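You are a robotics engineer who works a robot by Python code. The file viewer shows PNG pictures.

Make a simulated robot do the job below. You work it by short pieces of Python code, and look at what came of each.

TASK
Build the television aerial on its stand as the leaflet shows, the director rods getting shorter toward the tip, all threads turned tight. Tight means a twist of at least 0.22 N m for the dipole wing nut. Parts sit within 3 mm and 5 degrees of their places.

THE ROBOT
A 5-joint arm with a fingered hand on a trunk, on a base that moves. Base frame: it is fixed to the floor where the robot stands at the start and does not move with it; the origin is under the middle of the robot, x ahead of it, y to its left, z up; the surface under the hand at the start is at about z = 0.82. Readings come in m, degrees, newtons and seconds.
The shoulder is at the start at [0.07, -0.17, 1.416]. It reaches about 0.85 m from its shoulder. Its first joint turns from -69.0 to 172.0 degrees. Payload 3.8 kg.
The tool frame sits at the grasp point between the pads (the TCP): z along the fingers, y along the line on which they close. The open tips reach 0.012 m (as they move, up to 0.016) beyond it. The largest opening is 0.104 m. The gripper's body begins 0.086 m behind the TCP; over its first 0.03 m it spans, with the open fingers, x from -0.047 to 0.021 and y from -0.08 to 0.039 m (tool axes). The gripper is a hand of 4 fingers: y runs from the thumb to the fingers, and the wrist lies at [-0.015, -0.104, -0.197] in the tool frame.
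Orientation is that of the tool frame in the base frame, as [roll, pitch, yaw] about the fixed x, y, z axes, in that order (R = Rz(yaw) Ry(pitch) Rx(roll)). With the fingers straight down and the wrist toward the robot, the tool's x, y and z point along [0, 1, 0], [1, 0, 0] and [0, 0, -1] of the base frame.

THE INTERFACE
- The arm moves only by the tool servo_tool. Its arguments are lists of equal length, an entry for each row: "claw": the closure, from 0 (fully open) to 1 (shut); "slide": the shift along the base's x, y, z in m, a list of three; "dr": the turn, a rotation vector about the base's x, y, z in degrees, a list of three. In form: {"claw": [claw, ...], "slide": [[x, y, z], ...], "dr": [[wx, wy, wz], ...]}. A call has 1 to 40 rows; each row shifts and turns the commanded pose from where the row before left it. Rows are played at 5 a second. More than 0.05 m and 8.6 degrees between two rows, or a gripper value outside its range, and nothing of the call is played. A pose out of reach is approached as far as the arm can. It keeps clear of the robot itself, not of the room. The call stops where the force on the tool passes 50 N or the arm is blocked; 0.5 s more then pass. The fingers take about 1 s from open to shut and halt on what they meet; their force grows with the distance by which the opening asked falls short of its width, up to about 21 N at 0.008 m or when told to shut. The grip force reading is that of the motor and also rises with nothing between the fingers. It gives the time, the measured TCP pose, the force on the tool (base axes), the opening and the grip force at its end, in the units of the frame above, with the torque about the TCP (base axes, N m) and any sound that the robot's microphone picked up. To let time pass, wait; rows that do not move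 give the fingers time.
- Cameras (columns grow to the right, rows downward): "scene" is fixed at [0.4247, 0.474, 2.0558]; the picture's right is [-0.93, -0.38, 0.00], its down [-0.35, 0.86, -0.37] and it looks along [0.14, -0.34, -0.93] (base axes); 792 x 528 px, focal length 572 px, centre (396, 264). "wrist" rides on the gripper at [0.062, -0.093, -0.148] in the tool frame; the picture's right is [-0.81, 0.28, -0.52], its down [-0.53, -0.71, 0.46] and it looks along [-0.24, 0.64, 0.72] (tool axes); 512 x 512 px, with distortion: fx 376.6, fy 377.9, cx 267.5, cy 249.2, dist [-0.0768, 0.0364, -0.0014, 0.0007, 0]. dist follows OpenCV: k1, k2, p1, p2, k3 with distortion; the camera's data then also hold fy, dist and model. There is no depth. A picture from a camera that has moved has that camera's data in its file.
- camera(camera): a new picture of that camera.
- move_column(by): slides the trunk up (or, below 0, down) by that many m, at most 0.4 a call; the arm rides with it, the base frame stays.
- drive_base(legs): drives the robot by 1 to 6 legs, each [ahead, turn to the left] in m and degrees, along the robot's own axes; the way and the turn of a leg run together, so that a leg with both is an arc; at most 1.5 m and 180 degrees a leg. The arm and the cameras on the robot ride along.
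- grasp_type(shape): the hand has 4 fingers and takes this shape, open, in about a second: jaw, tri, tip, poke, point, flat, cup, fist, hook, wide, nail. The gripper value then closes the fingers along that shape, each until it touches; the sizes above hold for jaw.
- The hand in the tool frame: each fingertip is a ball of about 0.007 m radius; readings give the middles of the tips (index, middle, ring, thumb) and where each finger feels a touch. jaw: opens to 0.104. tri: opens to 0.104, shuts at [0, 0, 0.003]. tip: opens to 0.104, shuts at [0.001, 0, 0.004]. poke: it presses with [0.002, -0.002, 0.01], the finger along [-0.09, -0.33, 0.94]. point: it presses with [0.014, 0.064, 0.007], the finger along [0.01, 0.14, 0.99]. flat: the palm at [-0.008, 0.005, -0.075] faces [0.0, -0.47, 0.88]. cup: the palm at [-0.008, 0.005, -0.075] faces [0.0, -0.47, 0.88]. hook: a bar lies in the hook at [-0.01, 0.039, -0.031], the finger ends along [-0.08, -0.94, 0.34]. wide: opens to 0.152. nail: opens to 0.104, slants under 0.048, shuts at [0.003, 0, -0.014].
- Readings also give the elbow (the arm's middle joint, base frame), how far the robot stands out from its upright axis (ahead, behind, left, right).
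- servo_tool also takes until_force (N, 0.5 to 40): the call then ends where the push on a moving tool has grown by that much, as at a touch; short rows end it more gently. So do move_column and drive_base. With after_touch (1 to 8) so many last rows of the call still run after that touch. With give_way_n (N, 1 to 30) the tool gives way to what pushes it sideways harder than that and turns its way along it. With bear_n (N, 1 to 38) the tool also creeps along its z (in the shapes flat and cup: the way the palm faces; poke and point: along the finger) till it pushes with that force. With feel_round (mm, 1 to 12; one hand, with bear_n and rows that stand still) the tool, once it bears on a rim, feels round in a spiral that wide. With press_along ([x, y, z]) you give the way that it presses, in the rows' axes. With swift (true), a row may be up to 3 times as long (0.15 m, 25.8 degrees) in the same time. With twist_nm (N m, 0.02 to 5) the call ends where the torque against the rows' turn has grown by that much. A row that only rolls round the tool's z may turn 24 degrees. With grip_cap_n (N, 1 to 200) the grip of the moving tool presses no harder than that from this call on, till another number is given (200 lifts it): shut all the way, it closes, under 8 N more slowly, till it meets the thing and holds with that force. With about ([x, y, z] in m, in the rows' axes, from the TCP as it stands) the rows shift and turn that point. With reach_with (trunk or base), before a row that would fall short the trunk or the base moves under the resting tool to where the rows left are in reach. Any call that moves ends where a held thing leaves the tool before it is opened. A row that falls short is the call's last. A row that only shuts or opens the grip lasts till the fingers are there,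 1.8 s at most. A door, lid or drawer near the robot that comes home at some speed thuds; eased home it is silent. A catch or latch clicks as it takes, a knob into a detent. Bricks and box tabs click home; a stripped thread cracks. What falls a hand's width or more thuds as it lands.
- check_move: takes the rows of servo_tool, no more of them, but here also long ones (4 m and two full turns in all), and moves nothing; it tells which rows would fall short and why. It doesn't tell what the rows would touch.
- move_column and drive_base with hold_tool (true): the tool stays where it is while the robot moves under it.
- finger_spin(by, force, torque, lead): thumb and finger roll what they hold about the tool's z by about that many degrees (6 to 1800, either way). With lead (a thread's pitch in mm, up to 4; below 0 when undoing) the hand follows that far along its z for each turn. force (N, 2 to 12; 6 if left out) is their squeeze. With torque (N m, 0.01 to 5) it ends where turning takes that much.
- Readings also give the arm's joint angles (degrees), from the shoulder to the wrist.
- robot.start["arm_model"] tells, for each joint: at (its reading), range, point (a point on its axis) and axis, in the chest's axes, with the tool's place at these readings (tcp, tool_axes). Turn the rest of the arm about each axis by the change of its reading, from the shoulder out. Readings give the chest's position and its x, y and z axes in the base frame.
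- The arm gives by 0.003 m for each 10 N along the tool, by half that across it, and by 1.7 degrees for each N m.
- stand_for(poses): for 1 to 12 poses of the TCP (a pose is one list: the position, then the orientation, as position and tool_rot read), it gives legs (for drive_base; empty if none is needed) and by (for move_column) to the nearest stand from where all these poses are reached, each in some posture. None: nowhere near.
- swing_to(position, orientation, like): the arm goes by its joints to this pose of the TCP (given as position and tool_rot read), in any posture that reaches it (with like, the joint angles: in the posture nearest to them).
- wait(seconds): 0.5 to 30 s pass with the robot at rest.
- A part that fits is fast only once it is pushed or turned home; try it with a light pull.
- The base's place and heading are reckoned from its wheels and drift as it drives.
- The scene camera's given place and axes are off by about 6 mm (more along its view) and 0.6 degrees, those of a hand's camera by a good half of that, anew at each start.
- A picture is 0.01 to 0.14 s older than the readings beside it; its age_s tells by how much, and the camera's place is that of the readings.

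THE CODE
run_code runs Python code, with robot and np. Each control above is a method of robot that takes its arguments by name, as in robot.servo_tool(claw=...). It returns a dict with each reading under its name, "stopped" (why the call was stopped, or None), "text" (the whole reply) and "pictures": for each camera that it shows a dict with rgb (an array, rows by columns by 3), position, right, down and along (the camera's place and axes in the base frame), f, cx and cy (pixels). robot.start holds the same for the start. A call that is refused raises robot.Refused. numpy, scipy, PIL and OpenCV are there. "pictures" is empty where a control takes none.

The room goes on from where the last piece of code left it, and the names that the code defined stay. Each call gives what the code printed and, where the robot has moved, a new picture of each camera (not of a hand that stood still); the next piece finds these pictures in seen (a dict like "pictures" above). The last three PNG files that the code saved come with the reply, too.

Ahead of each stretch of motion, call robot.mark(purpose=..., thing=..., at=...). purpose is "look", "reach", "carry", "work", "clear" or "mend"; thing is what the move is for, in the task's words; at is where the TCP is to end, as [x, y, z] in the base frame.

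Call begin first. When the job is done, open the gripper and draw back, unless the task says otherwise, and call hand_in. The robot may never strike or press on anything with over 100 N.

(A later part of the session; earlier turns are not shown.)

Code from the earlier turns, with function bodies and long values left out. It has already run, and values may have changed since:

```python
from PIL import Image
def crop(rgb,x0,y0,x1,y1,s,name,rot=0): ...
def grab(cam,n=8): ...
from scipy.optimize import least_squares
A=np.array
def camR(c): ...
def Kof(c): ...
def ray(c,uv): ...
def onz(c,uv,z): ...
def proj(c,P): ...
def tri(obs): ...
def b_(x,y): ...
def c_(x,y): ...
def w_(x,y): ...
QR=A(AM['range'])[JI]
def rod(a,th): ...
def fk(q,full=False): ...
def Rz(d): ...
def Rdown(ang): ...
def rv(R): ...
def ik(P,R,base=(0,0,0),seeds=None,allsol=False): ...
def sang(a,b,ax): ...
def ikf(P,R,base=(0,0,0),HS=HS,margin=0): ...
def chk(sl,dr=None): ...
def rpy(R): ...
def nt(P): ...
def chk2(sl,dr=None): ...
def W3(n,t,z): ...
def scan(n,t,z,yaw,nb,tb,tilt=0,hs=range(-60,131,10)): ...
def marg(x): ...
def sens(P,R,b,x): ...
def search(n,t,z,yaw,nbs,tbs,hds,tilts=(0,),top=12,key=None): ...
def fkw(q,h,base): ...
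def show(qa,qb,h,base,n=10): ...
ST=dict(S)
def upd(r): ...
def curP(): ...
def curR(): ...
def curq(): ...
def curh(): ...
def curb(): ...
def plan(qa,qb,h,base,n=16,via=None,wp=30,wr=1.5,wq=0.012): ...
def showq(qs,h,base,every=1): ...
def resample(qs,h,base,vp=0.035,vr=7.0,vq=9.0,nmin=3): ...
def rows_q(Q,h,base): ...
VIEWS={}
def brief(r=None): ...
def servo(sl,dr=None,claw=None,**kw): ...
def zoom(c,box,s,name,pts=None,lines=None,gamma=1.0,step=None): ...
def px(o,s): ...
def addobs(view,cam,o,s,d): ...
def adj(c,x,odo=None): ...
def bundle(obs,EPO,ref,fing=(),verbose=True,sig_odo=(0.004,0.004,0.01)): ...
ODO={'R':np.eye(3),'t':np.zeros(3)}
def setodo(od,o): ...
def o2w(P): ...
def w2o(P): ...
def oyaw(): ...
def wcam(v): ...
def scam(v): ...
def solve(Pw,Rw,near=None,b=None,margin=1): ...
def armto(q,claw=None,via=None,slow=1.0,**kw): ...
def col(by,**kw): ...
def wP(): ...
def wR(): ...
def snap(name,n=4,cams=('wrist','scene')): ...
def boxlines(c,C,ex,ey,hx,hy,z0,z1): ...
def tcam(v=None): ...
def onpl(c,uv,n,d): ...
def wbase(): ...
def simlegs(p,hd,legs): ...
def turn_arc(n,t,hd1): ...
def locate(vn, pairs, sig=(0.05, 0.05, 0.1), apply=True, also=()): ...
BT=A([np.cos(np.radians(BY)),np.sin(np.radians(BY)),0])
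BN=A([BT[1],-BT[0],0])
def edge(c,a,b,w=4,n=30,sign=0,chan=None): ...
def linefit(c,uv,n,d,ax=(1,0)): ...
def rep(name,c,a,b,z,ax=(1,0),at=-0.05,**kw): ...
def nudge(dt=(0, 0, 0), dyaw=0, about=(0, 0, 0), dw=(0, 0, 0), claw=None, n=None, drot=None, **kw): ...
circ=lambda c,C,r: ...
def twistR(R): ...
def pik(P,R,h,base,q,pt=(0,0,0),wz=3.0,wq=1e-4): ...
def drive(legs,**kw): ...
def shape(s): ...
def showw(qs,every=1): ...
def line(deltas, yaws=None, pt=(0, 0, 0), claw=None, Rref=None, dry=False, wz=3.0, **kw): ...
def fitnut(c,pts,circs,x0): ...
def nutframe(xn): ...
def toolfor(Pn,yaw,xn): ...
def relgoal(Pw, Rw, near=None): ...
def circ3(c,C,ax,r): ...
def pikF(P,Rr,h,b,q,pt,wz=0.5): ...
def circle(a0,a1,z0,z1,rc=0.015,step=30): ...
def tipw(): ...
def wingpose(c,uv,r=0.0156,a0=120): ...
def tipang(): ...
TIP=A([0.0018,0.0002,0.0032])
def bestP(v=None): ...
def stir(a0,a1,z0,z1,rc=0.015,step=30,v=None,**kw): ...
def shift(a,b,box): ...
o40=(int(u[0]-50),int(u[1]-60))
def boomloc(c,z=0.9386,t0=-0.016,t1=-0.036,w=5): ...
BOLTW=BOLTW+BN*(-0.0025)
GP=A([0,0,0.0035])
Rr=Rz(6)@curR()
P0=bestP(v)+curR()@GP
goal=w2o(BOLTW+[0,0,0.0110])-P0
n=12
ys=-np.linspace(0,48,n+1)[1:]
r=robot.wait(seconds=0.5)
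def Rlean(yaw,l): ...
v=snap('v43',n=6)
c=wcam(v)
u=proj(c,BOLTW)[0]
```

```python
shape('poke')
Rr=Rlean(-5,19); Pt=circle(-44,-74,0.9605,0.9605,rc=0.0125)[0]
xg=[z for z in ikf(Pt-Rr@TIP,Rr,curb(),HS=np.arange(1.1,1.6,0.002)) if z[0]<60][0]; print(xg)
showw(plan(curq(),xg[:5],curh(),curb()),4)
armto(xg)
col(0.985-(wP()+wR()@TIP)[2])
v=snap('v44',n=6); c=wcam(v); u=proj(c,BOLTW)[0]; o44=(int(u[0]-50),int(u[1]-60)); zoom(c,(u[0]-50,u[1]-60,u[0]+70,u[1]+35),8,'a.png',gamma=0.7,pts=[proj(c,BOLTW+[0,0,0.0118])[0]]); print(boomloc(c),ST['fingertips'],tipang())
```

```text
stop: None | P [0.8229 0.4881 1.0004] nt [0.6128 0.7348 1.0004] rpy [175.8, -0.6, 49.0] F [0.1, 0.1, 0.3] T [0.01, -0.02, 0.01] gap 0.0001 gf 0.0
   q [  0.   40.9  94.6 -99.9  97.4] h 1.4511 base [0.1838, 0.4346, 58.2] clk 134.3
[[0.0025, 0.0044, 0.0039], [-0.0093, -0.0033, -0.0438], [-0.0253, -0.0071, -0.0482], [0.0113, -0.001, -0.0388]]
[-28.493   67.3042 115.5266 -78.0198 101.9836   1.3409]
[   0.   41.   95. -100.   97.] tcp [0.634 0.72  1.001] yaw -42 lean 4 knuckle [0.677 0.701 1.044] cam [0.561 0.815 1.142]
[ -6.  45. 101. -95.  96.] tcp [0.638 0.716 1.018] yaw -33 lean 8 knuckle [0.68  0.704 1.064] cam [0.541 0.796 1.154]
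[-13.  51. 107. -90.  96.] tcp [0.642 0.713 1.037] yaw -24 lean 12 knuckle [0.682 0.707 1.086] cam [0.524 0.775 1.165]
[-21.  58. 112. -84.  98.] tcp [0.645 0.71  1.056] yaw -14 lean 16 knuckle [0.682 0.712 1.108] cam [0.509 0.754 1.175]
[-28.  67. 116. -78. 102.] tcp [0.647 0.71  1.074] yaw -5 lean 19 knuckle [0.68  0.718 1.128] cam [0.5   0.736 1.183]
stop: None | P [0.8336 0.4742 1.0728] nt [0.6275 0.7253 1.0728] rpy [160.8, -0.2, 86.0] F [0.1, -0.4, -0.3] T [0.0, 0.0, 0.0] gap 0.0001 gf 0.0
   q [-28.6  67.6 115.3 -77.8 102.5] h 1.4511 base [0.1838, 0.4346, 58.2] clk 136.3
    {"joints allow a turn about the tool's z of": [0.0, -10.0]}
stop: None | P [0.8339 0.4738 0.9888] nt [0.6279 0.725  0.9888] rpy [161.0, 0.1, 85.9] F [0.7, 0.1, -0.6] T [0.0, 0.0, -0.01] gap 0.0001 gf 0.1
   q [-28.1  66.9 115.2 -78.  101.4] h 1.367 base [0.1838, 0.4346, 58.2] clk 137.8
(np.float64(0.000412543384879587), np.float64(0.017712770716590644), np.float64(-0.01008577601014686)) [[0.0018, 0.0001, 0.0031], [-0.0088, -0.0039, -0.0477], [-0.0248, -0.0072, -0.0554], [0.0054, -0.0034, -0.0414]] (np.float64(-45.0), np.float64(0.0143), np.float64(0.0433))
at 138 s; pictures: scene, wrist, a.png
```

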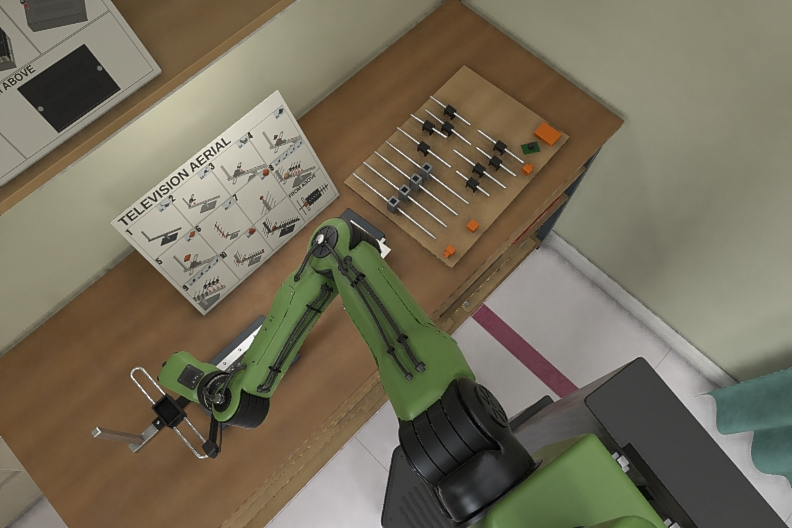

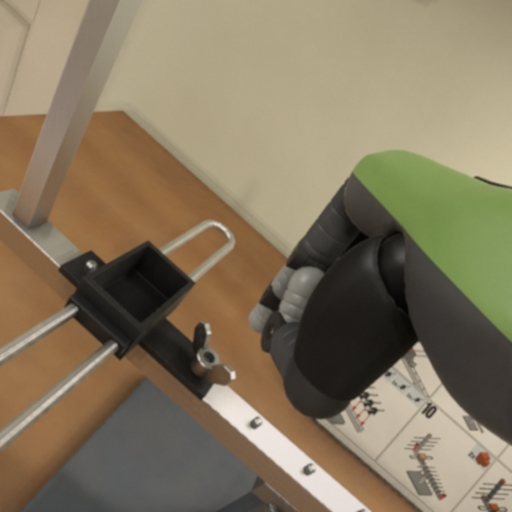

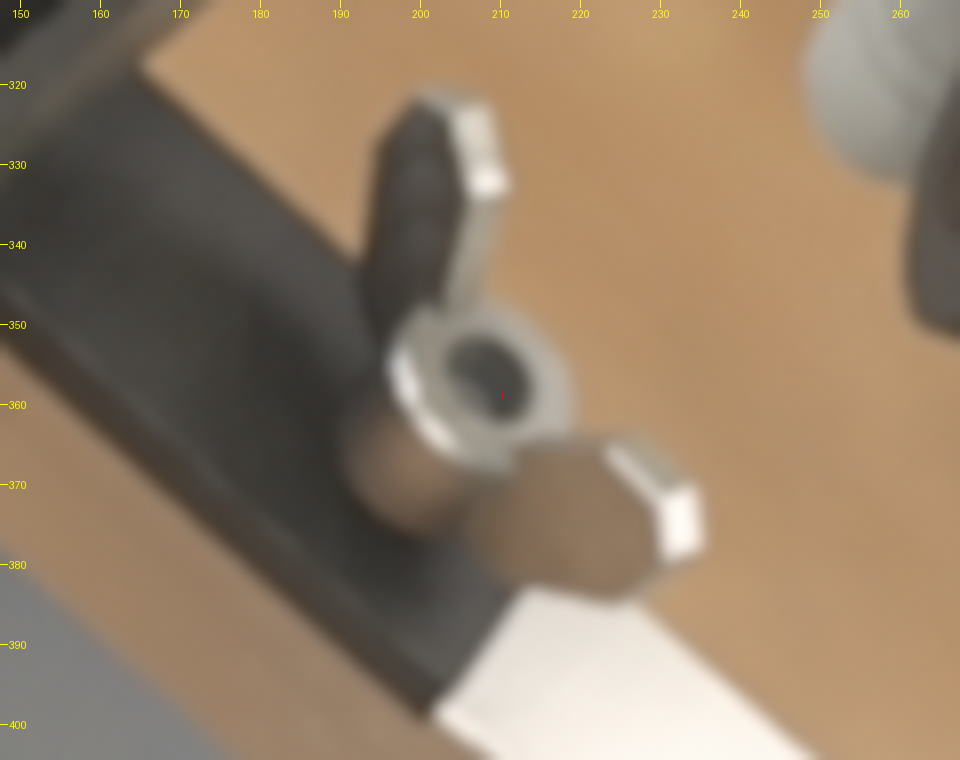

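```python
BOLTW=BOLTW+BT*0.0012
zc=o2w(bestP(v)+curR()@TIP)[2]; col(0.9598-zc,until_force=3); Rr=curR()
v=snap('tmp',n=1,cams=('wrist',))
r=stir(-44,-44-34*24,0.9598,0.958,rc=0.0125,step=24,v=v,until_force=10); print(tipang(),r.get('touch'),ST['fingertips'][0])
v=snap('v45',n=4); c=wcam(v); u=proj(c,BOLTW)[0]; o45=(int(u[0]-60),int(u[1]-65)); zoom(c,(u[0]-60,u[1]-65,u[0]+60,u[1]+35),7,'a.png',gamma=0.8)
```

```text
stop: None | P [0.8347 0.4744 0.9617] nt [0.6285 0.7258 0.9617] rpy [161.3, 0.2, 86.0] F [0.5, 0.0, 0.4] T [-0.01, 0.0, -0.01] gap 0.0001 gf 0.1
   q [-28.   66.6 114.8 -77.7 101.1] h 1.3431 base [0.1838, 0.4346, 58.2] clk 139.9
start ang -47 r 0.0155 z 0.0171
yaw/lean [(np.float64(-4.0), np.float64(18.8)), (np.float64(-3.7), np.float64(17.7)), (np.float64(-2.8), np.float64(16.8)), (np.float64(-3.4), np.float64(17.7)), (np.float64(-3.9), np.float64(18.5)), (np.float64(-3.4), np.float64(17.3)), (np.float64(-2.7), np.float64(16.8)), (np.float64(-3.6), np.float64(18.0)), (np.float64(-3.8), np.float64(18.2)), (np.float64(-3.6), np.float64(17.6))] max dq 2.2
stop: stopped in row 16: the force on the tool changed by as much as was asked; the commanded pose now lies on the row's line, as far along as the tool got | P [0.8334 0.4827 0.9632] nt [0.6245 0.7332 0.9632] rpy [161.7, -0.6, 86.5] F [0.1, -0.6, 0.1] T [0.0, 0.04, 0.01] gap 0.0001 gf 0.0
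   q [-25.9  64.8 114.8 -77.6  98.8] h 1.3431 base [0.1838, 0.4345, 58.2] clk 143.9
    {"joints allow a turn about the tool's z of": [0.0, -10.0], 'stopped in row 16': "the force on the tool changed by as much as was asked; the commanded pose now lies on the row's line, as far along as the tool got"}
(np.float64(-10.0), np.float64(0.0145), np.float64(0.0189)) None [0.0021, 0.0053, 0.0036]
at 144 s; pictures: scene, wrist, a.png
```

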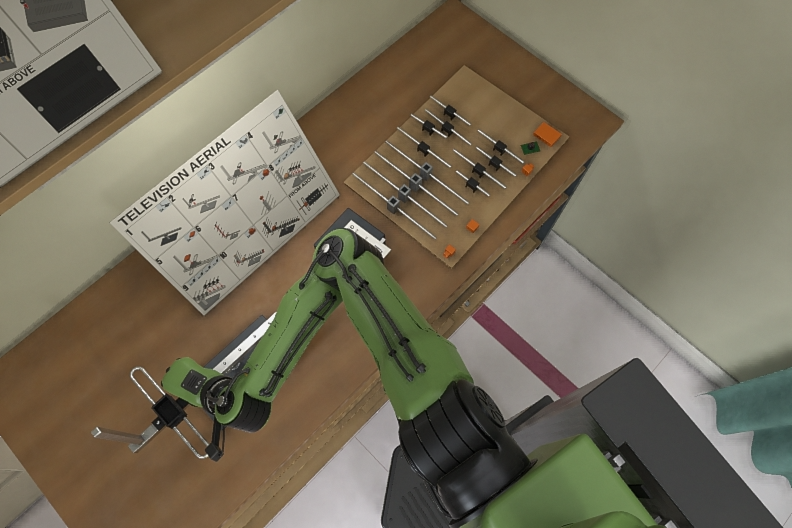

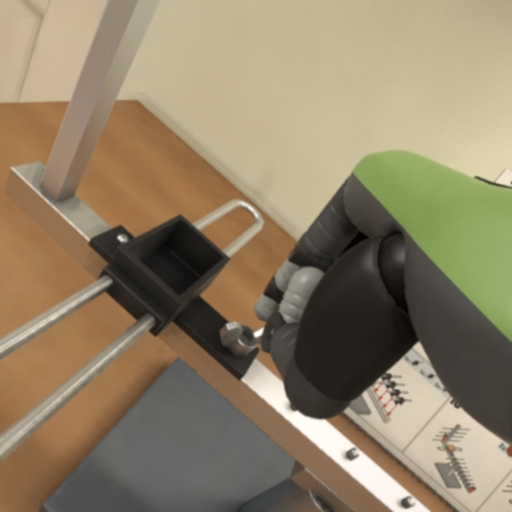

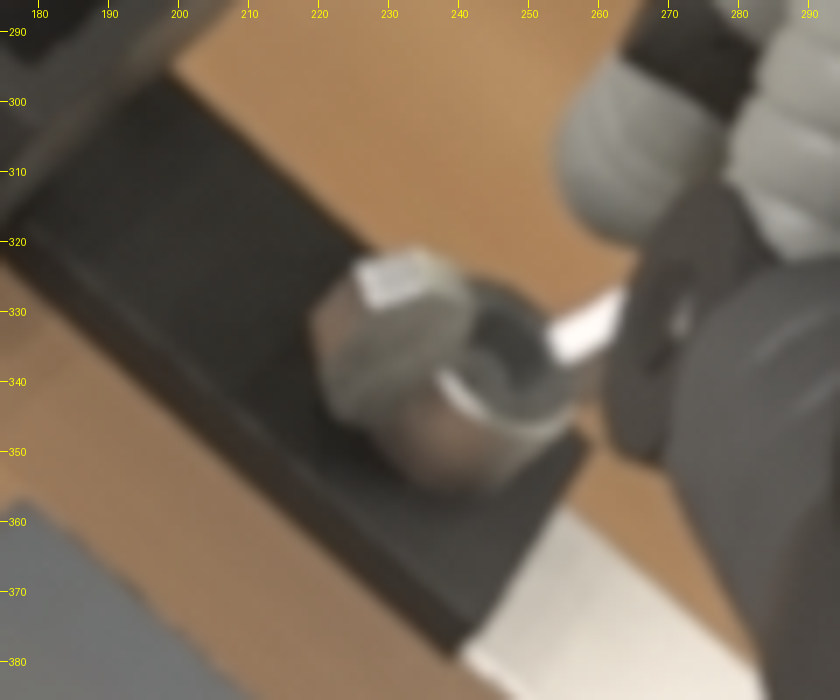

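```python
n0,wd,te=boomloc(c); hu=px(o45,7)((505,345)); H=onpl(c,hu,BN,BOLTW@BN+n0); print('n0 %.4f width %.4f end %.4f'%(n0,wd,te),'hub top %.4f'%(H[2]-0.9426),'from end %.4f'%((H-BOLTW)@BT-te))
cc=wcam(VIEWS['v44']); n0,wd,te=boomloc(cc); H=onpl(cc,px(o44,8)((490,378)),BN,BOLTW@BN+n0); print('v44 n0 %.4f end %.4f'%(n0,te),'hub top %.4f'%(H[2]-0.9426),'from end %.4f'%((H-BOLTW)@BT-te))
print(wingpose(c,px(o45,7)((390,280)),a0=130)); print(r['text'][:900])
```

```text
n0 0.0016 width 0.0178 end -0.0100 hub top 0.0114 from end 0.0116
v44 n0 0.0004 end -0.0113 hub top 0.0118 from end 0.0114
(np.float64(113.0), np.float64(0.0201), array([ 0., -0.]))
clock: 143.9
position: [0.8334, 0.4827, 0.9632]
tool_rot: [161.7, -0.6, 86.5]
contact_force: [0.1, -0.6, 0.1]
ft_torque: [0.0, 0.04, 0.01]
finger_gap: 0.0001
gripper_force: 0.0
shape: poke
fingertips: [[0.0021, 0.0053, 0.0036], [-0.0088, -0.0039, -0.0477], [-0.0248, -0.0072, -0.0554], [0.0054, -0.0034, -0.0414]]
joint angles: [-25.9, 64.8, 0.0, 114.8, 0.0, -77.6, 98.8]
elbow: [0.6027, 0.2109, 1.1995]
joints allow a turn about the tool's z of: [0.0, -10.0]
trunk travel left (down, up): [-0.795, 0.145]
robot x, y, heading: [0.1838, 0.4345, 58.2]
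stands out: [0.409, 0.272, 0.309, 0.566]
chest position: [0.1832, 0.4354, 1.3431]
chest axes: [[0.5289, 0.8487, -0.0001], [-0.8487, 0.5289, 0.0003], [0.0003, -0.0001, 1.0]]
stopped in row 16: the force on the tool changed by as much as was asked; the commanded pose now lies on the row's line, as far along as the tool got
at 144 s; pictures: none, as the robot has not moved
```

```python
def fithub(cc,hu,ring,base,f):
    n0,wd,te=boomloc(cc); H=onpl(cc,f(hu),BN,BOLTW@BN+n0); Z=A([0,0,1.])
    rr=[np.linalg.norm(onz(cc,f(u),H[2])-H) for u in ring]
    out=[]
    for r_ in (0.006,0.0065,0.007):
        s=least_squares(lambda z:[np.linalg.norm((onz(cc,f(u),H[2]-z[0])-H)[:2])-r_ for u in base],[0.008]); out.append((r_,s.x[0].round(4),(s.fun*1000).round(1).tolist()))
    print('top above tongue %.4f'%(H[2]-0.9426),'ring r',A(rr).round(4),out)
fithub(wcam(VIEWS['v44']),(490,378),[(388,365),(480,297),(575,405),(490,470)],[(338,435),(352,485),(385,520),(420,536),(455,528)],px(o44,8))
fithub(wcam(VIEWS['v40']),(570,533),[(560,428),(640,470),(667,540),(600,655)],[(392,590),(410,655),(455,700),(505,713),(555,703)],px(o40,10))
zoom(c,(o45[0]+35,o45[1]+25,o45[0]+95,o45[1]+85),14,'a.png',gamma=0.5)
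```

```text
top above tongue 0.0118 ring r [0.0074 0.006  0.0063 0.0067] [(0.006, np.float64(0.0093), [-0.2, 0.0, 0.1, 0.1, -0.4]), (0.0065, np.float64(0.0086), [-0.2, 0.2, 0.2, 0.1, -0.6]), (0.007, np.float64(0.0079), [-0.3, 0.3, 0.3, 0.1, -0.8])]
top above tongue 0.0120 ring r [0.0063 0.0066 0.0062 0.007 ] [(0.006, np.float64(0.0098), [-0.3, -0.1, 0.1, 0.2, 0.6]), (0.0065, np.float64(0.009), [-0.3, 0.0, 0.2, 0.0, 0.2]), (0.007, np.float64(0.0081), [-0.3, 0.1, 0.2, -0.1, -0.2])]
at 144 s; pictures: a.png
```

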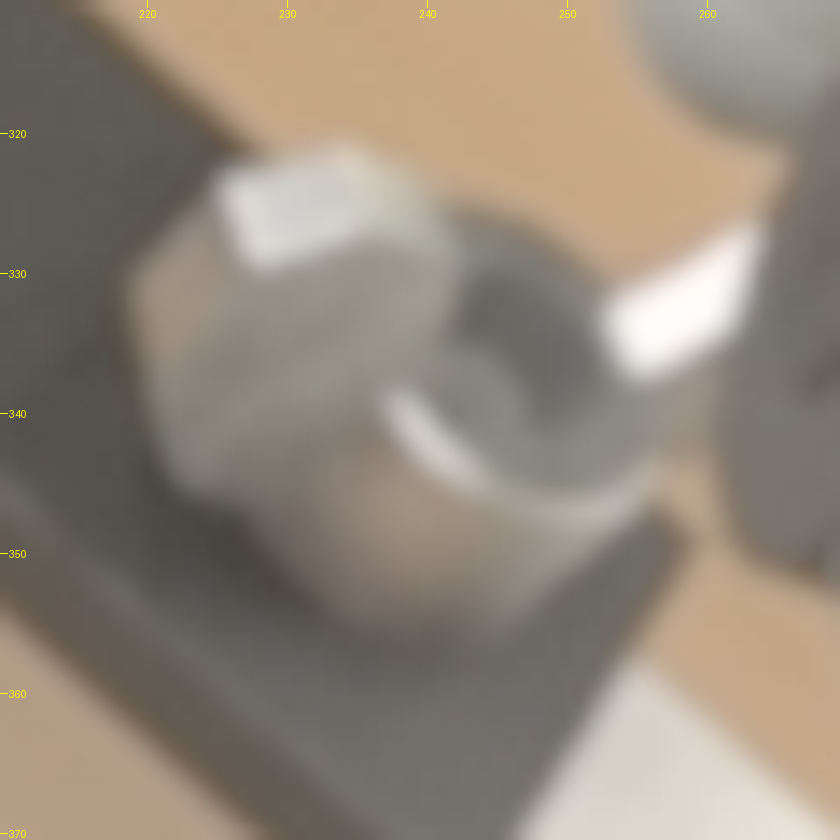

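```python
def stirv(v,a0,a1,z0,z1,rc,step=24,**kw):
    # circle about the bolt as this picture shows it, relative to the camera (free of reading errors)
    cc=wcam(v); n0,wd,te=boomloc(cc); ax=BOLTW+BN*n0+BT*(te+0.0112); tc_=tcam(); Rt=camR(cc)@camR(tc_).T; tip=cc['position']+Rt@(TIP-tc_['position']); d=tip-ax
    print('tip ang %.0f r %.4f z %.4f'%(np.degrees(np.arctan2(d[1],d[0])),np.hypot(*d[:2]),d[2]))
    n=int(round(abs(a1-a0)/step)); D=[ODO['R'].T@(A([rc*np.cos(np.radians(a)),rc*np.sin(np.radians(a)),z])-d) for a,z in zip(np.linspace(a0,a1,n+1),np.linspace(z0,z1,n+1))]
    return line(D,pt=TIP,Rref=Rr,wz=0.5,**kw)
r=stirv(v,-10,-10-18*24,0.0165,0.0155,0.0142,until_force=10); print(tipang(),r.get('touch'),ST['fingertips'][0])
v=snap('v46',n=4); c=wcam(v); u=proj(c,BOLTW)[0]; o46=(int(u[0]-60),int(u[1]-65)); zoom(c,(u[0]-60,u[1]-65,u[0]+60,u[1]+35),7,'a.png',gamma=0.7)
```

```text
tip ang -22 r 0.0091 z 0.0180
yaw/lean [(np.float64(-3.6), np.float64(18.3)), (np.float64(-3.9), np.float64(18.5)), (np.float64(-3.9), np.float64(18.4)), (np.float64(-3.7), np.float64(17.8)), (np.float64(-3.2), np.float64(16.9)), (np.float64(-2.6), np.float64(16.5)), (np.float64(-2.6), np.float64(16.8)), (np.float64(-3.1), np.float64(17.4)), (np.float64(-3.7), np.float64(18.2)), (np.float64(-3.9), np.float64(18.5)), (np.float64(-3.9), np.float64(18.3))] max dq 2.8
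stop: None | P [0.8285 0.4736 0.9605] nt [0.6229 0.723  0.9605] rpy [161.8, 0.1, 86.0] F [-0.2, 0.0, -0.1] T [-0.02, 0.0, -0.01] gap 0.0001 gf 0.1
   q [-29.2  67.  115.9 -78.1 102.2] h 1.3431 base [0.1838, 0.4346, 58.2] clk 148.9
    {"joints allow a turn about the tool's z of": [0.0, -10.0]}
(np.float64(-70.0), np.float64(0.0127), np.float64(0.0149)) None [0.0013, 0.0003, 0.0033]
at 149 s; pictures: scene, wrist, a.png
```

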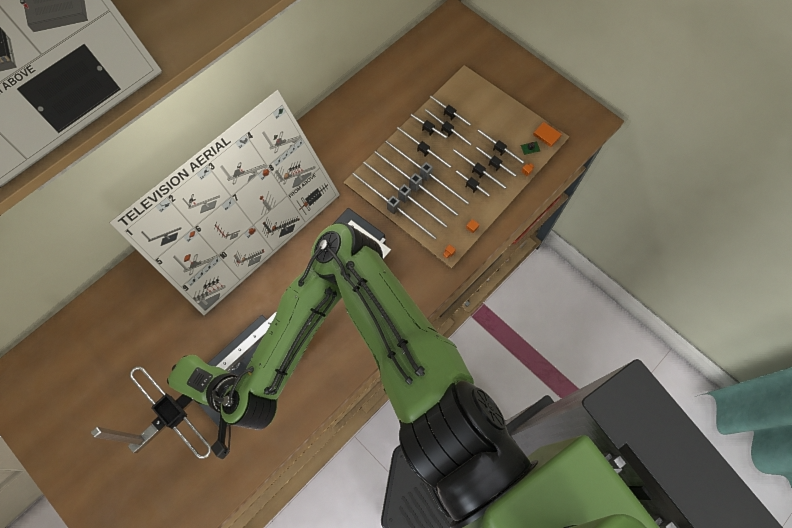

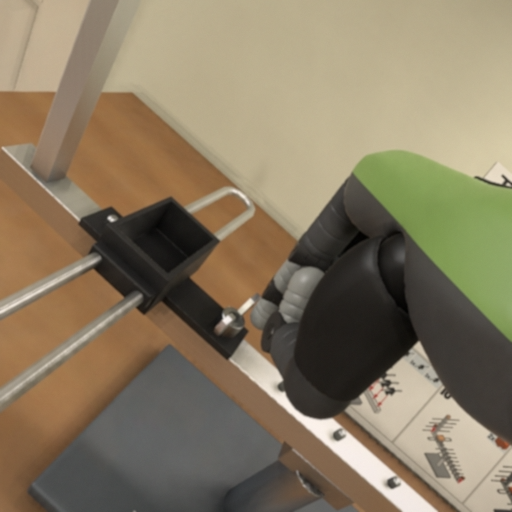

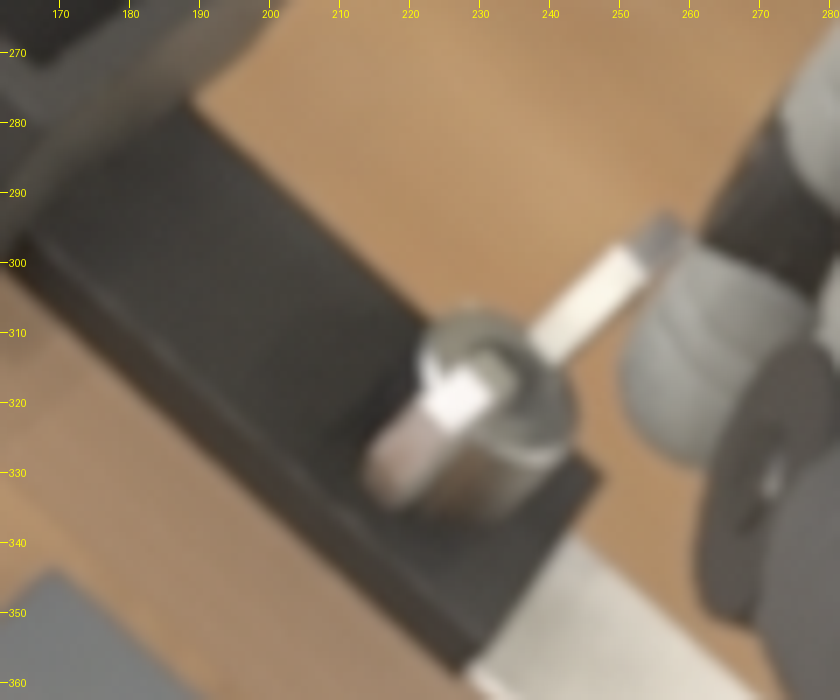

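```python
n0,wd,te=boomloc(c); f11=px(o46,7)
ring=[f11(u) for u in [(420,355),(445,315),(480,310),(550,355),(578,410),(565,448),(535,462)]]
def ringz(c,ring,n0,te,r_=0.0065):
    ax=BOLTW+BN*n0+BT*(te+0.0112); s=least_squares(lambda z:[np.linalg.norm((onz(c,u,0.9426+z[0])-ax)[:2])-r_ for u in ring],[0.011]); return s.x.round(4),(s.fun*1000).round(1)
print('v46',ringz(c,ring,n0,te))
cc=wcam(VIEWS['v44']); print('v44',ringz(cc,[px(o44,8)(u) for u in [(388,365),(420,305),(480,297),(550,345),(575,405),(560,440),(490,470)]],*boomloc(cc)[::2]))
cc=wcam(VIEWS['v45']); print('v45',ringz(cc,[px((o45[0]+35,o45[1]+25),14)(u) for u in [(470,205),(560,250),(665,420),(650,480),(590,520),(385,395)]],*boomloc(cc)[::2]))
print(wingpose(c,f11((455,398)),a0=155),wingpose(c,f11((660,235)),a0=-25))
zoom(c,(o46[0]+35,o46[1]+25,o46[0]+105,o46[1]+90),12,'a.png',gamma=0.5)
```

```text
v46 (array([0.0092]), array([-0.1, -0.1, -0. , -0.2,  0. , -0.3, -0.4]))
v44 (array([0.0111]), array([ 0.6,  0.2,  0.1,  0. ,  0.1, -0.6, -0.4]))
v45 (array([0.0104]), array([-0. , -0.3, -0.1, -0.2, -0.3, -0.3]))
(np.float64(150.0), np.float64(0.0196), array([ 0., -0.])) (np.float64(-29.0), np.float64(0.0171), array([-0.,  0.]))
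at 149 s; pictures: a.png
```

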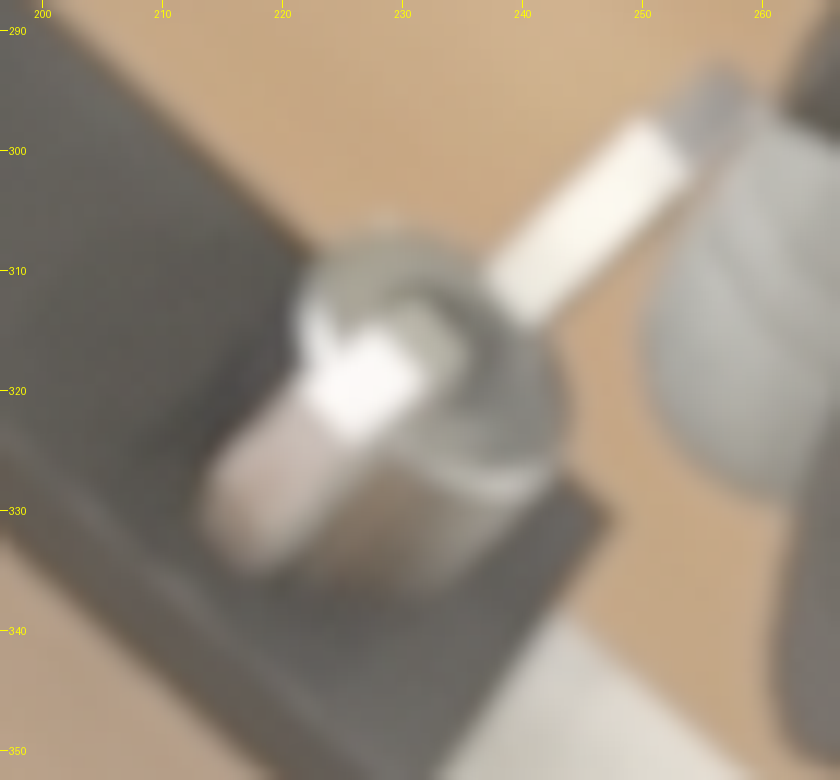

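```python
import inspect
print(BOLTW, GP, TIP, ODO, QR)
brief()
print(ST.keys())
```

```text
[0.8399 0.4645 0.9426] [0.     0.     0.0035] [0.0018 0.0002 0.0032] {'R': array([[ 0.9998,  0.0196,  0.    ],
       [-0.0196,  0.9998,  0.    ],
       [ 0.    ,  0.    ,  1.    ]]), 't': array([ 0.0052, -0.0059,  0.    ])} [[ -66.  170.]
 [ -23.  147.]
 [   2.  144.]
 [-115.  115.]
 [-172.  172.]]
stop: None | P [0.8285 0.4736 0.9605] nt [0.6229 0.723  0.9605] rpy [161.8, 0.1, 86.0] F [-0.2, 0.0, -0.1] T [-0.02, 0.0, -0.01] gap 0.0001 gf 0.1
   q [-29.2  67.  115.9 -78.1 102.2] h 1.3431 base [0.1838, 0.4346, 58.2] clk 148.9
dict_keys(['stopped', 'text', 'clock', 'position', 'tool_rot', 'contact_force', 'ft_torque', 'finger_gap', 'gripper_force', 'shape', 'fingertips', 'joint angles', 'elbow', 'trunk travel left (down, up)', 'robot x, y, heading', 'stands out', 'chest position', 'chest axes', 'pictures', 'arm_model', 'out of reach, approached as far as the arm can', "joints allow a turn about the tool's z of", 'mean force', 'touch', 'heard', 'stopped in leg 1', 'stopped in row 3', 'stopped in row 14', 'stopped in row 6', 'stopped in row 16'])
at 149 s; pictures: none, as the robot has not moved
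```

```python
v=snap('v47')
Image.fromarray(np.clip(v['wrist']['avg'],0,255).astype(np.uint8)).resize((1024,1024),Image.BICUBIC).save('a.png')
Image.fromarray(np.clip(v['scene']['avg'],0,255).astype(np.uint8)).resize((1584,1056),Image.BICUBIC).save('b.png')
import glob,os
print(glob.glob('*.png'))
```

```text
['a.png', 'c.png', 'b.png']
at 149 s; pictures: a.png, b.png
```

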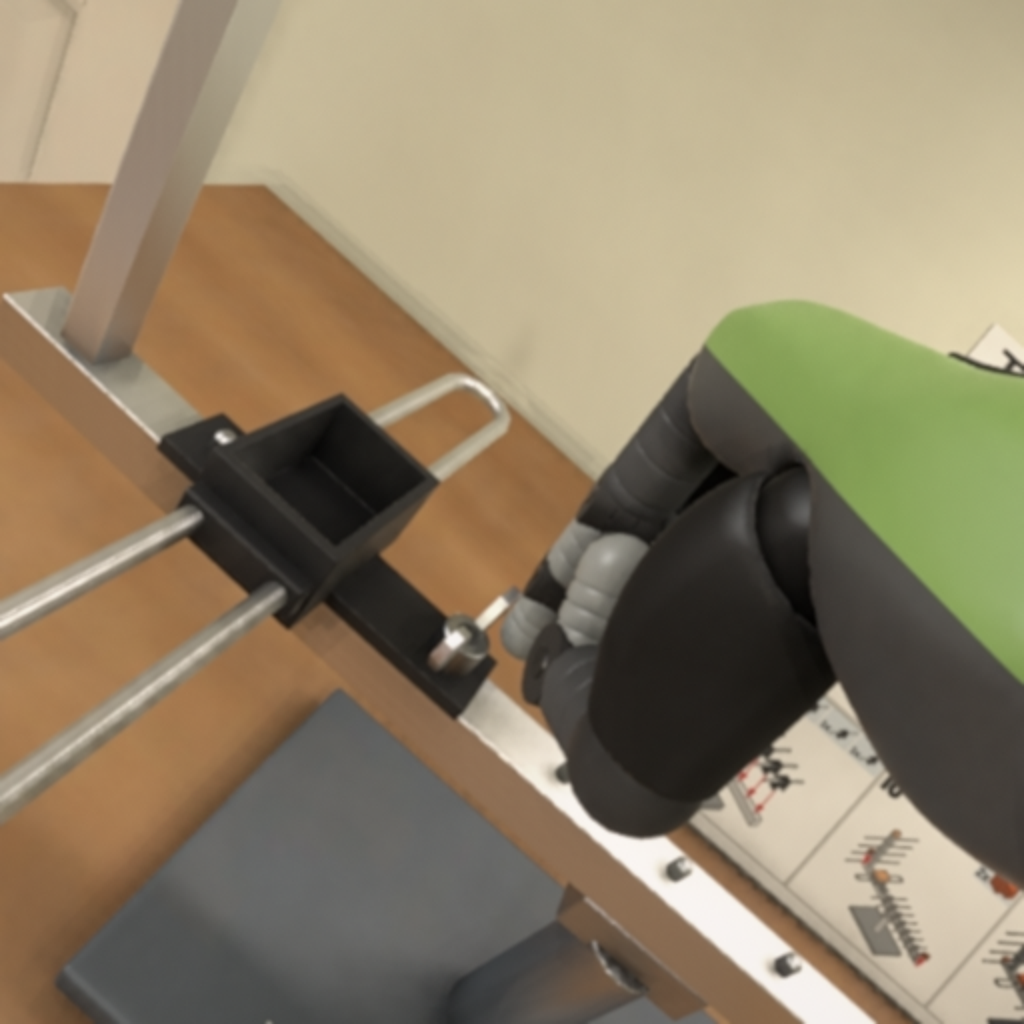

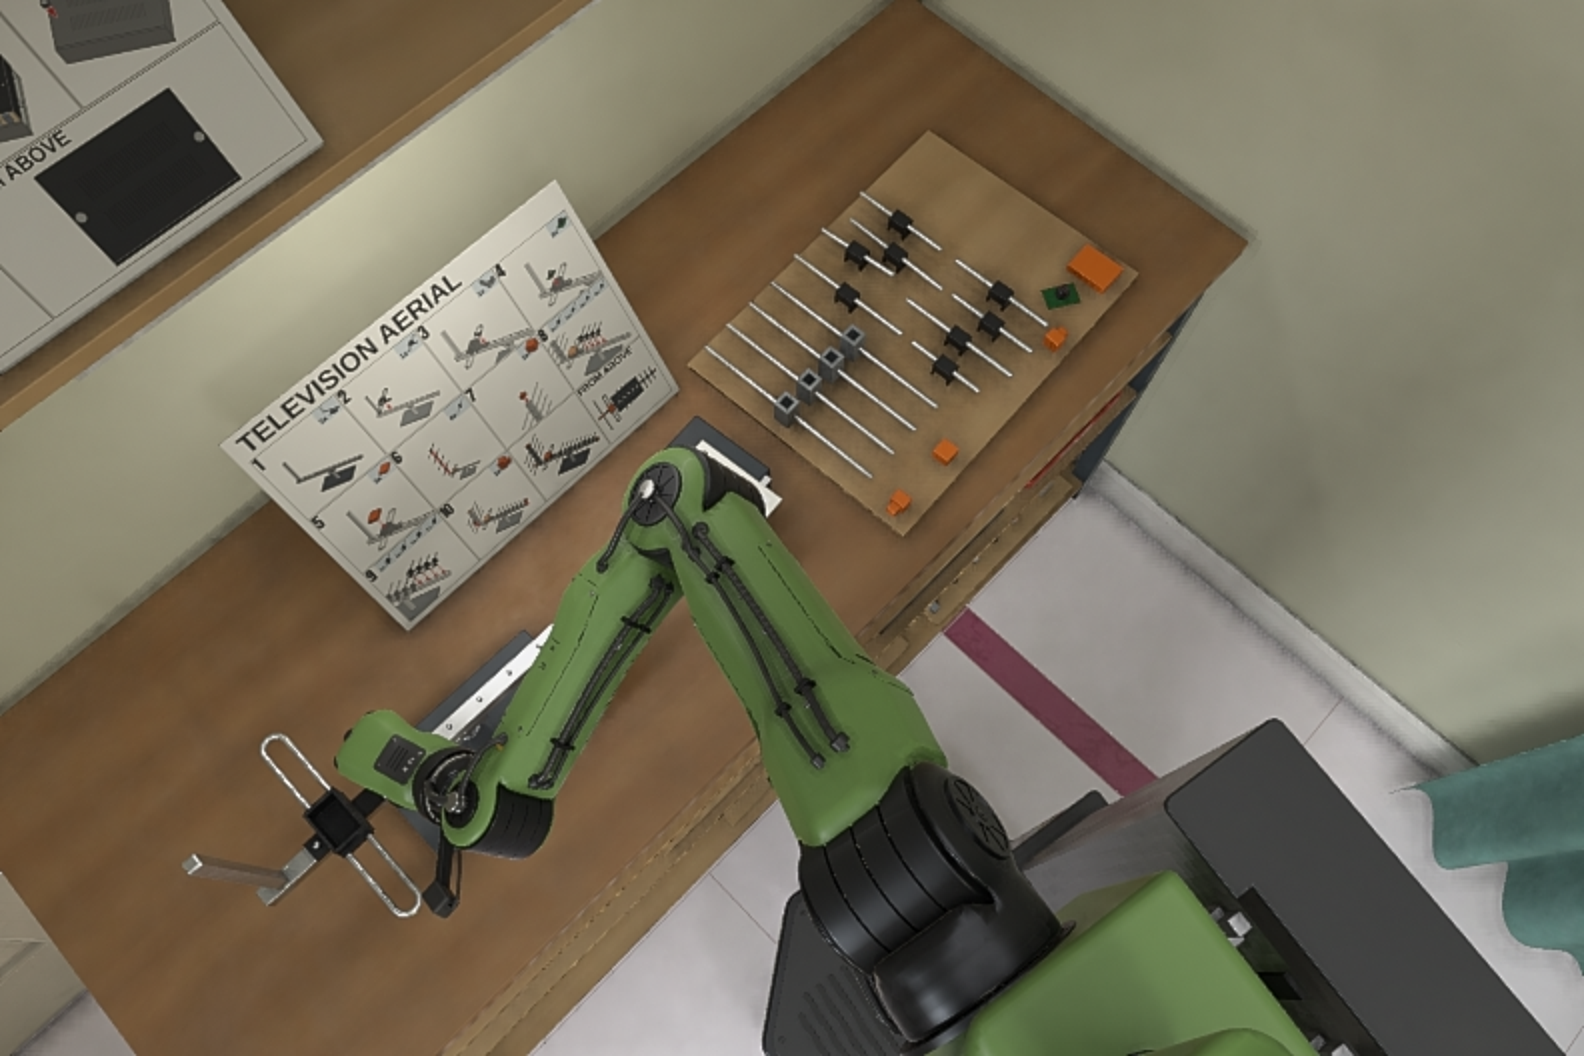

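```python
c=wcam(VIEWS['v47'])
zoom(c,(195,280,285,370),11,'a.png',gamma=0.55)
print(boomloc(c))
for k in ['v44','v45','v46']:
    print(k, VIEWS[k]['P'])
zoom(wcam(VIEWS['v44']),(150,240,300,390),7,'b.png',gamma=0.55)
```

```text
(np.float64(0.000528850372791336), np.float64(0.017820315485936856), np.float64(-0.0113828994292365))
v44 [0.8339 0.4738 0.9888]
v45 [0.8334 0.4827 0.9632]
v46 [0.8285 0.4736 0.9605]
at 149 s; pictures: a.png, b.png
```

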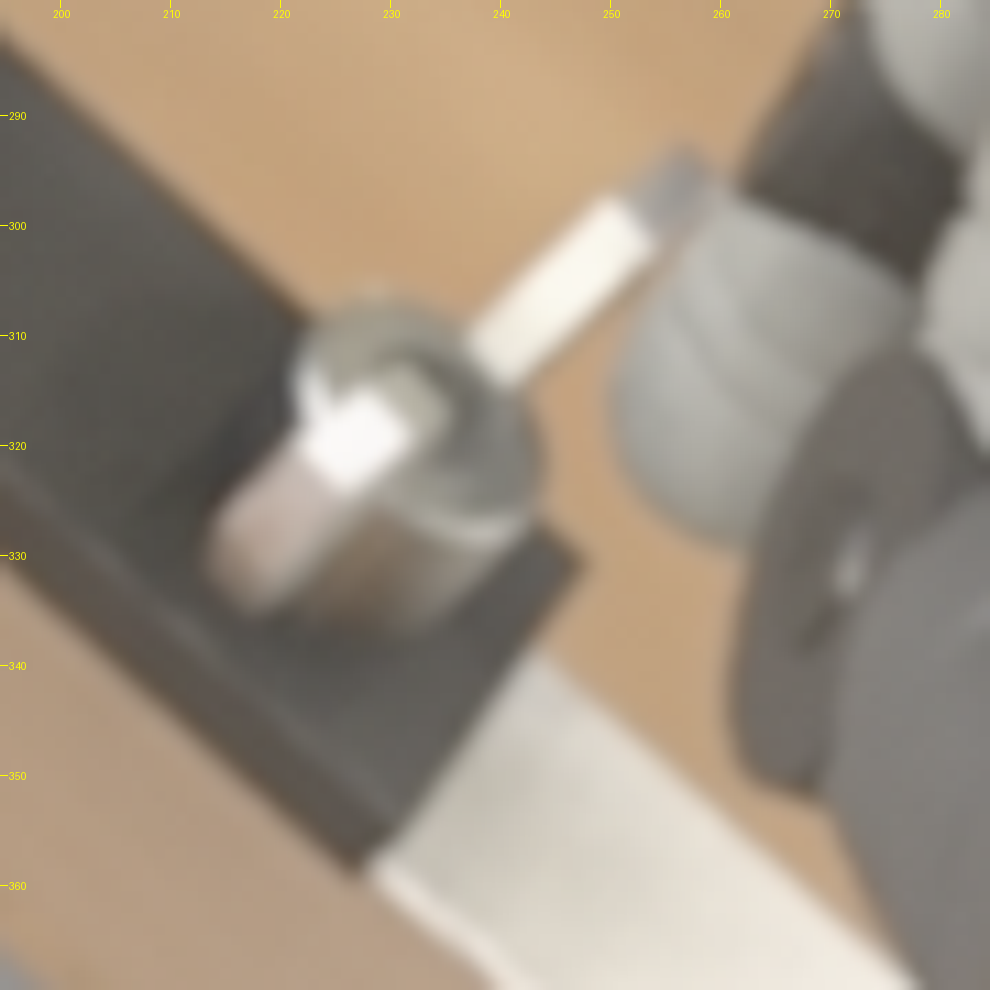

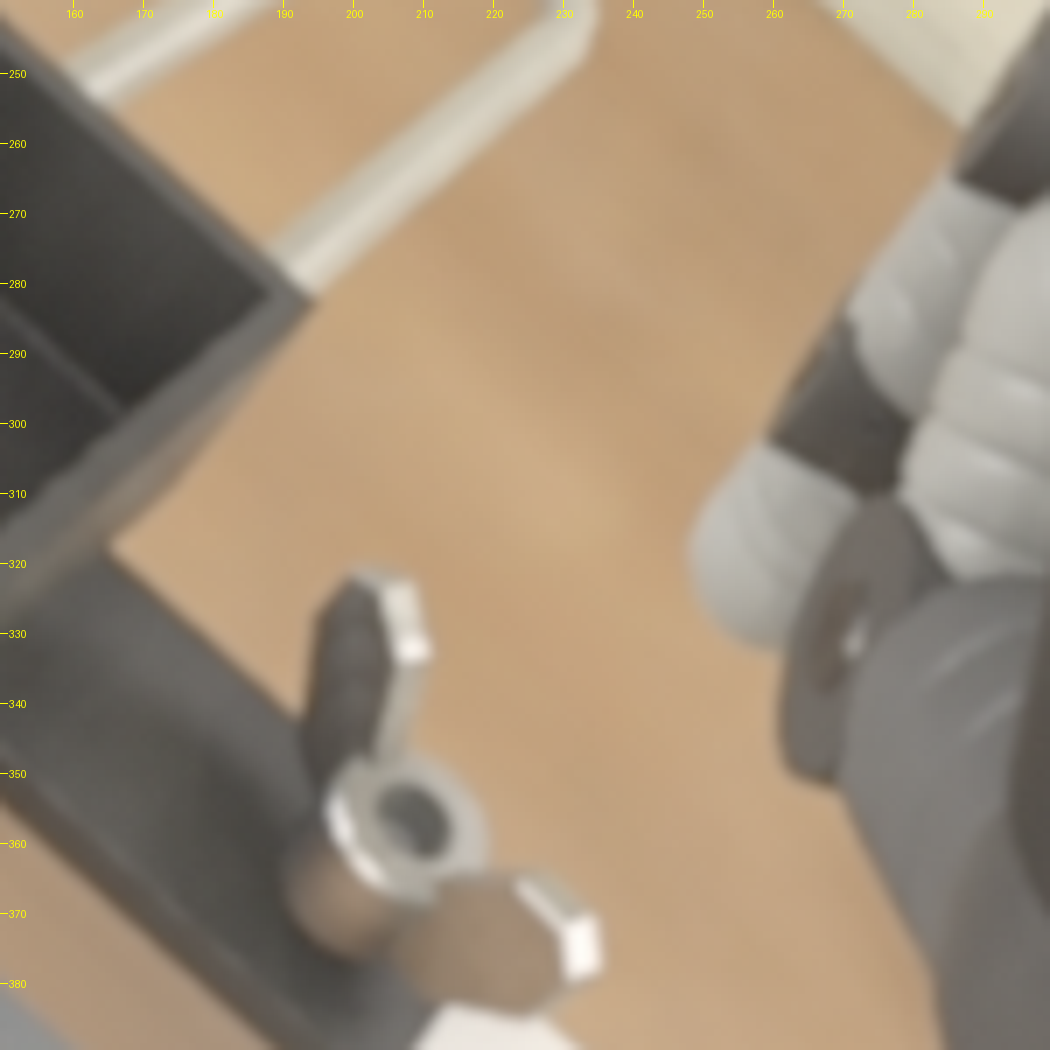

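```python
c=wcam(VIEWS['v47'])
print(wingpose(c,(226.5,319.5),a0=150), wingpose(c,(255,297),a0=-30,r=0.0156))
Pg=BOLTW+[0,0,0.010]
for yw in (70,60,45,30,15,0,-15,-30):
    R=Rdown(yw); x=solve(Pg-R@GP,R,near=A([-53,60,110,-60,60])); print(yw,None if x is None else x.round(3))
b=curb()
for h in (1.36,1.38,1.40,1.42):
    q=A([-45,70,110,-70,60.]); out=[]
    for yw in (60,45,30,15,0,-15,-30):
        q=pik(w2o(Pg),ODO['R'].T@Rdown(yw),h,b,q,GP); R=ODO['R']@fkw(q,h,b)[1]; e=R.T@A([0,0,-1.]); out.append((yw,round(np.degrees(e[0]),1),round(np.degrees(e[1]),1)))
    print(h,out)
```

```text
(np.float64(150.0), np.float64(0.0196), array([-0., -0.])) (np.float64(-29.0), np.float64(0.0164), array([ 0., -0.]))
70 [-53.025  95.044  85.972  11.85   84.662   1.381]
60 [-52.92   93.91   89.694   2.126  91.533   1.388]
45 [-54.216  94.757  95.172 -12.374 104.448   1.392]
30 [-59.254 100.848  99.692 -25.833 123.445   1.392]
15 None
0 [ -3.356  32.949  62.649 -40.693  64.525   1.584]
-15 [ -5.44   36.342  77.549 -62.433  78.738   1.526]
-30 [ -2.455  37.014  82.022 -78.262  89.088   1.492]
1.36 [(60, np.float64(28.1), np.float64(0.2)), (45, np.float64(20.7), np.float64(-5.6)), (30, np.float64(11.4), np.float64(-9.6)), (15, np.float64(1.1), np.float64(-11.3)), (0, np.float64(-9.0), np.float64(-11.3)), (-15, np.float64(-20.2), np.float64(-8.0)), (-30, np.float64(-31.7), np.float64(1.0))]
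1.38 [(60, np.float64(19.8), np.float64(0.4)), (45, np.float64(12.5), np.float64(-3.6)), (30, np.float64(4.2), np.float64(-5.4)), (15, np.float64(-1.8), np.float64(-6.0)), (0, np.float64(-10.3), np.float64(-6.3)), (-15, np.float64(-21.1), np.float64(-0.9)), (-30, np.float64(-33.0), np.float64(7.9))]
1.4 [(60, np.float64(3.3), np.float64(-8.1)), (45, np.float64(-0.8), np.float64(-7.0)), (30, np.float64(-3.8), np.float64(-8.4)), (15, np.float64(-2.9), np.float64(-11.8)), (0, np.float64(2.0), np.float64(-11.7)), (-15, np.float64(2.7), np.float64(-8.9)), (-30, np.float64(1.7), np.float64(-6.2))]
1.42 [(60, np.float64(5.9), np.float64(-13.3)), (45, np.float64(0.8), np.float64(-11.7)), (30, np.float64(-1.4), np.float64(-11.3)), (15, np.float64(-0.3), np.float64(-11.7)), (0, np.float64(2.0), np.float64(-10.1)), (-15, np.float64(2.1), np.float64(-7.4)), (-30, np.float64(1.2), np.float64(-4.9))]
at 149 s; pictures: none, as the robot has not moved
```

```python
Pg=BOLTW+[0,0,0.010]; R=Rdown(60.5); xg=relgoal(Pg-R@GP,R,near=A([-53,94,90,2,91])); print(xg)
robot.mark(purpose='reach',thing='dipole wing nut',at=[float(z) for z in Pg])
col(xg[5]+0.03-curh())
shape('tri')
showw(plan(curq(),xg[:5],curh(),curb()),3)
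```

```text
[-52.7504  93.5148  89.5355   2.6369  90.6441   1.3887]
stop: None | P [0.8273 0.4712 1.0358] nt [0.6226 0.7203 1.0358] rpy [161.8, 0.1, 86.0] F [0.2, -0.1, -0.1] T [0.02, -0.01, 0.02] gap 0.0001 gf 0.0
   q [-29.3  67.1 115.9 -77.9 102.4] h 1.4192 base [0.1838, 0.4346, 58.2] clk 150.3
stop: None | P [0.827  0.4714 1.0362] nt [0.6222 0.7204 1.0362] rpy [161.7, 0.2, 86.2] F [0.5, 0.2, -0.1] T [-0.07, 0.0, -0.03] gap 0.0971 gf 0.0
   q [-29.3  67.1 115.9 -78.  102.4] h 1.4192 base [0.1838, 0.4346, 58.2] clk 151.2
[[0.0061, 0.0549, 0.0038], [-0.0084, 0.0546, 0.0038], [-0.0248, -0.0072, -0.0554], [-0.0006, -0.0561, 0.0027]]
[-29.  67. 116. -78. 102.] tcp [0.643 0.706 1.037] yaw -5 lean 18 knuckle [0.677 0.715 1.091] cam [0.497 0.733 1.148]
[-35.  72. 113. -64. 101.] tcp [0.642 0.711 1.018] yaw 7 lean 16 knuckle [0.674 0.729 1.07 ] cam [0.496 0.712 1.132]
[-41.  77. 108. -49. 100.] tcp [0.641 0.714 1.   ] yaw 20 lean 13 knuckle [0.67  0.742 1.05 ] cam [0.502 0.691 1.121]
[-45.  82. 103. -33.  97.] tcp [0.64  0.717 0.987] yaw 32 lean 9 knuckle [0.665 0.753 1.034] cam [0.514 0.671 1.116]
[-49.  87.  97. -17.  95.] tcp [0.638 0.718 0.982] yaw 44 lean 5 knuckle [0.657 0.76  1.026] cam [0.532 0.654 1.119]
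[-52.  92.  91.  -2.  92.] tcp [0.636 0.718 0.985] yaw 57 lean 1 knuckle [0.648 0.765 1.026] cam [0.552 0.64  1.13 ]
at 151 s; pictures: scene, wrist
```

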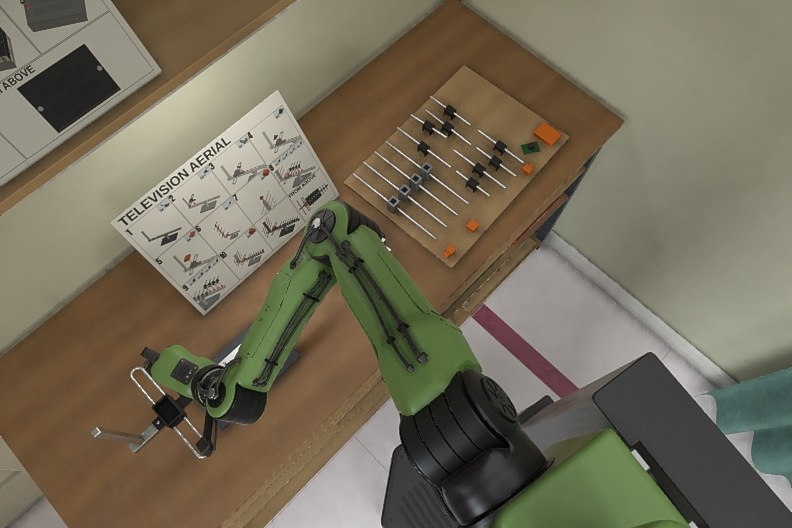

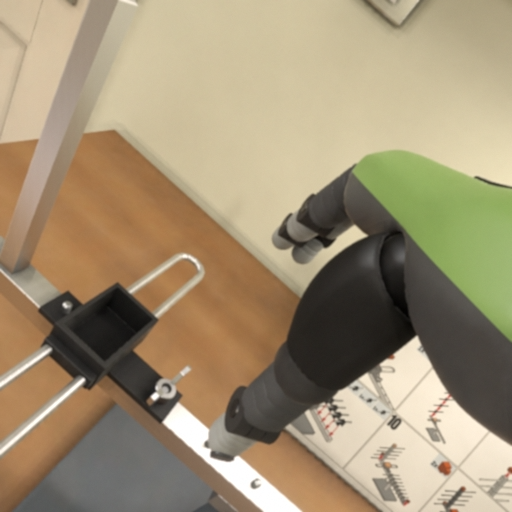

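```python
b=curb(); h=curh()
qs=plan(curq(),xg[:5],h,b,via=[0,0,0.03]); Q=resample(qs,h,b,vp=0.035,vr=7,vq=9); sl,dr=rows_q(Q,h,b); n=len(sl)
ck=robot.check_move(claw=[0]*n,slide=sl,dr=dr); print(n,ck['text'][:200])
assert 'would fall short' not in ck
cl=np.minimum(0.8,np.arange(1,n+1)*0.8/5)
servo(sl,dr,cl)
v=snap('v48'); c=wcam(v); print(boomloc(c)); print(ST['fingertips'])
tc=tcam(v); Rt=camR(c)@camR(tc).T; o=c['position']-Rt@tc['position']; print('tcp by cam - bolt', Rt.T@(BOLTW+[0,0,0.01]-o), twistR(Rt))
zoom(c,(190,240,350,400),6,'a.png',gamma=0.6,pts=proj(c,A([BOLTW+[0,0,0.0092]])))
```

```text
12 every row is in reach
fingertips at the last pose, as now bent (base frame): [[0.845, 0.539, 0.983], [0.858, 0.53, 0.982], [0.843, 0.467, 1.041], [0.797, 0.434, 0.984]]
stop: None | P [0.8222 0.4849 0.9857] nt [0.6132 0.7315 0.9857] rpy [179.8, 0.2, 151.6] F [-0.7, 0.1, 0.3] T [-0.02, 0.02, -0.02] gap 0.0201 gf 0.0
   q [-52.7  93.5  89.9   2.   90.6] h 1.4183 base [0.1838, 0.4346, 58.2] clk 154.2
    {"joints allow a turn about the tool's z of": [0.0, 0.0]}
(np.float64(0.0028626843223988076), np.float64(0.01801008426915569), np.float64(-0.01324086300475625))
[[0.0084, 0.0175, 0.0045], [-0.0094, 0.0178, 0.0035], [-0.0248, -0.0072, -0.0554], [-0.0003, -0.0179, 0.0026]]
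tcp by cam - bolt [0.0007 0.0024 0.0341] (np.float64(60.38430667323909), np.float64(0.2854136571305713))
at 154 s; pictures: scene, wrist, a.png
```

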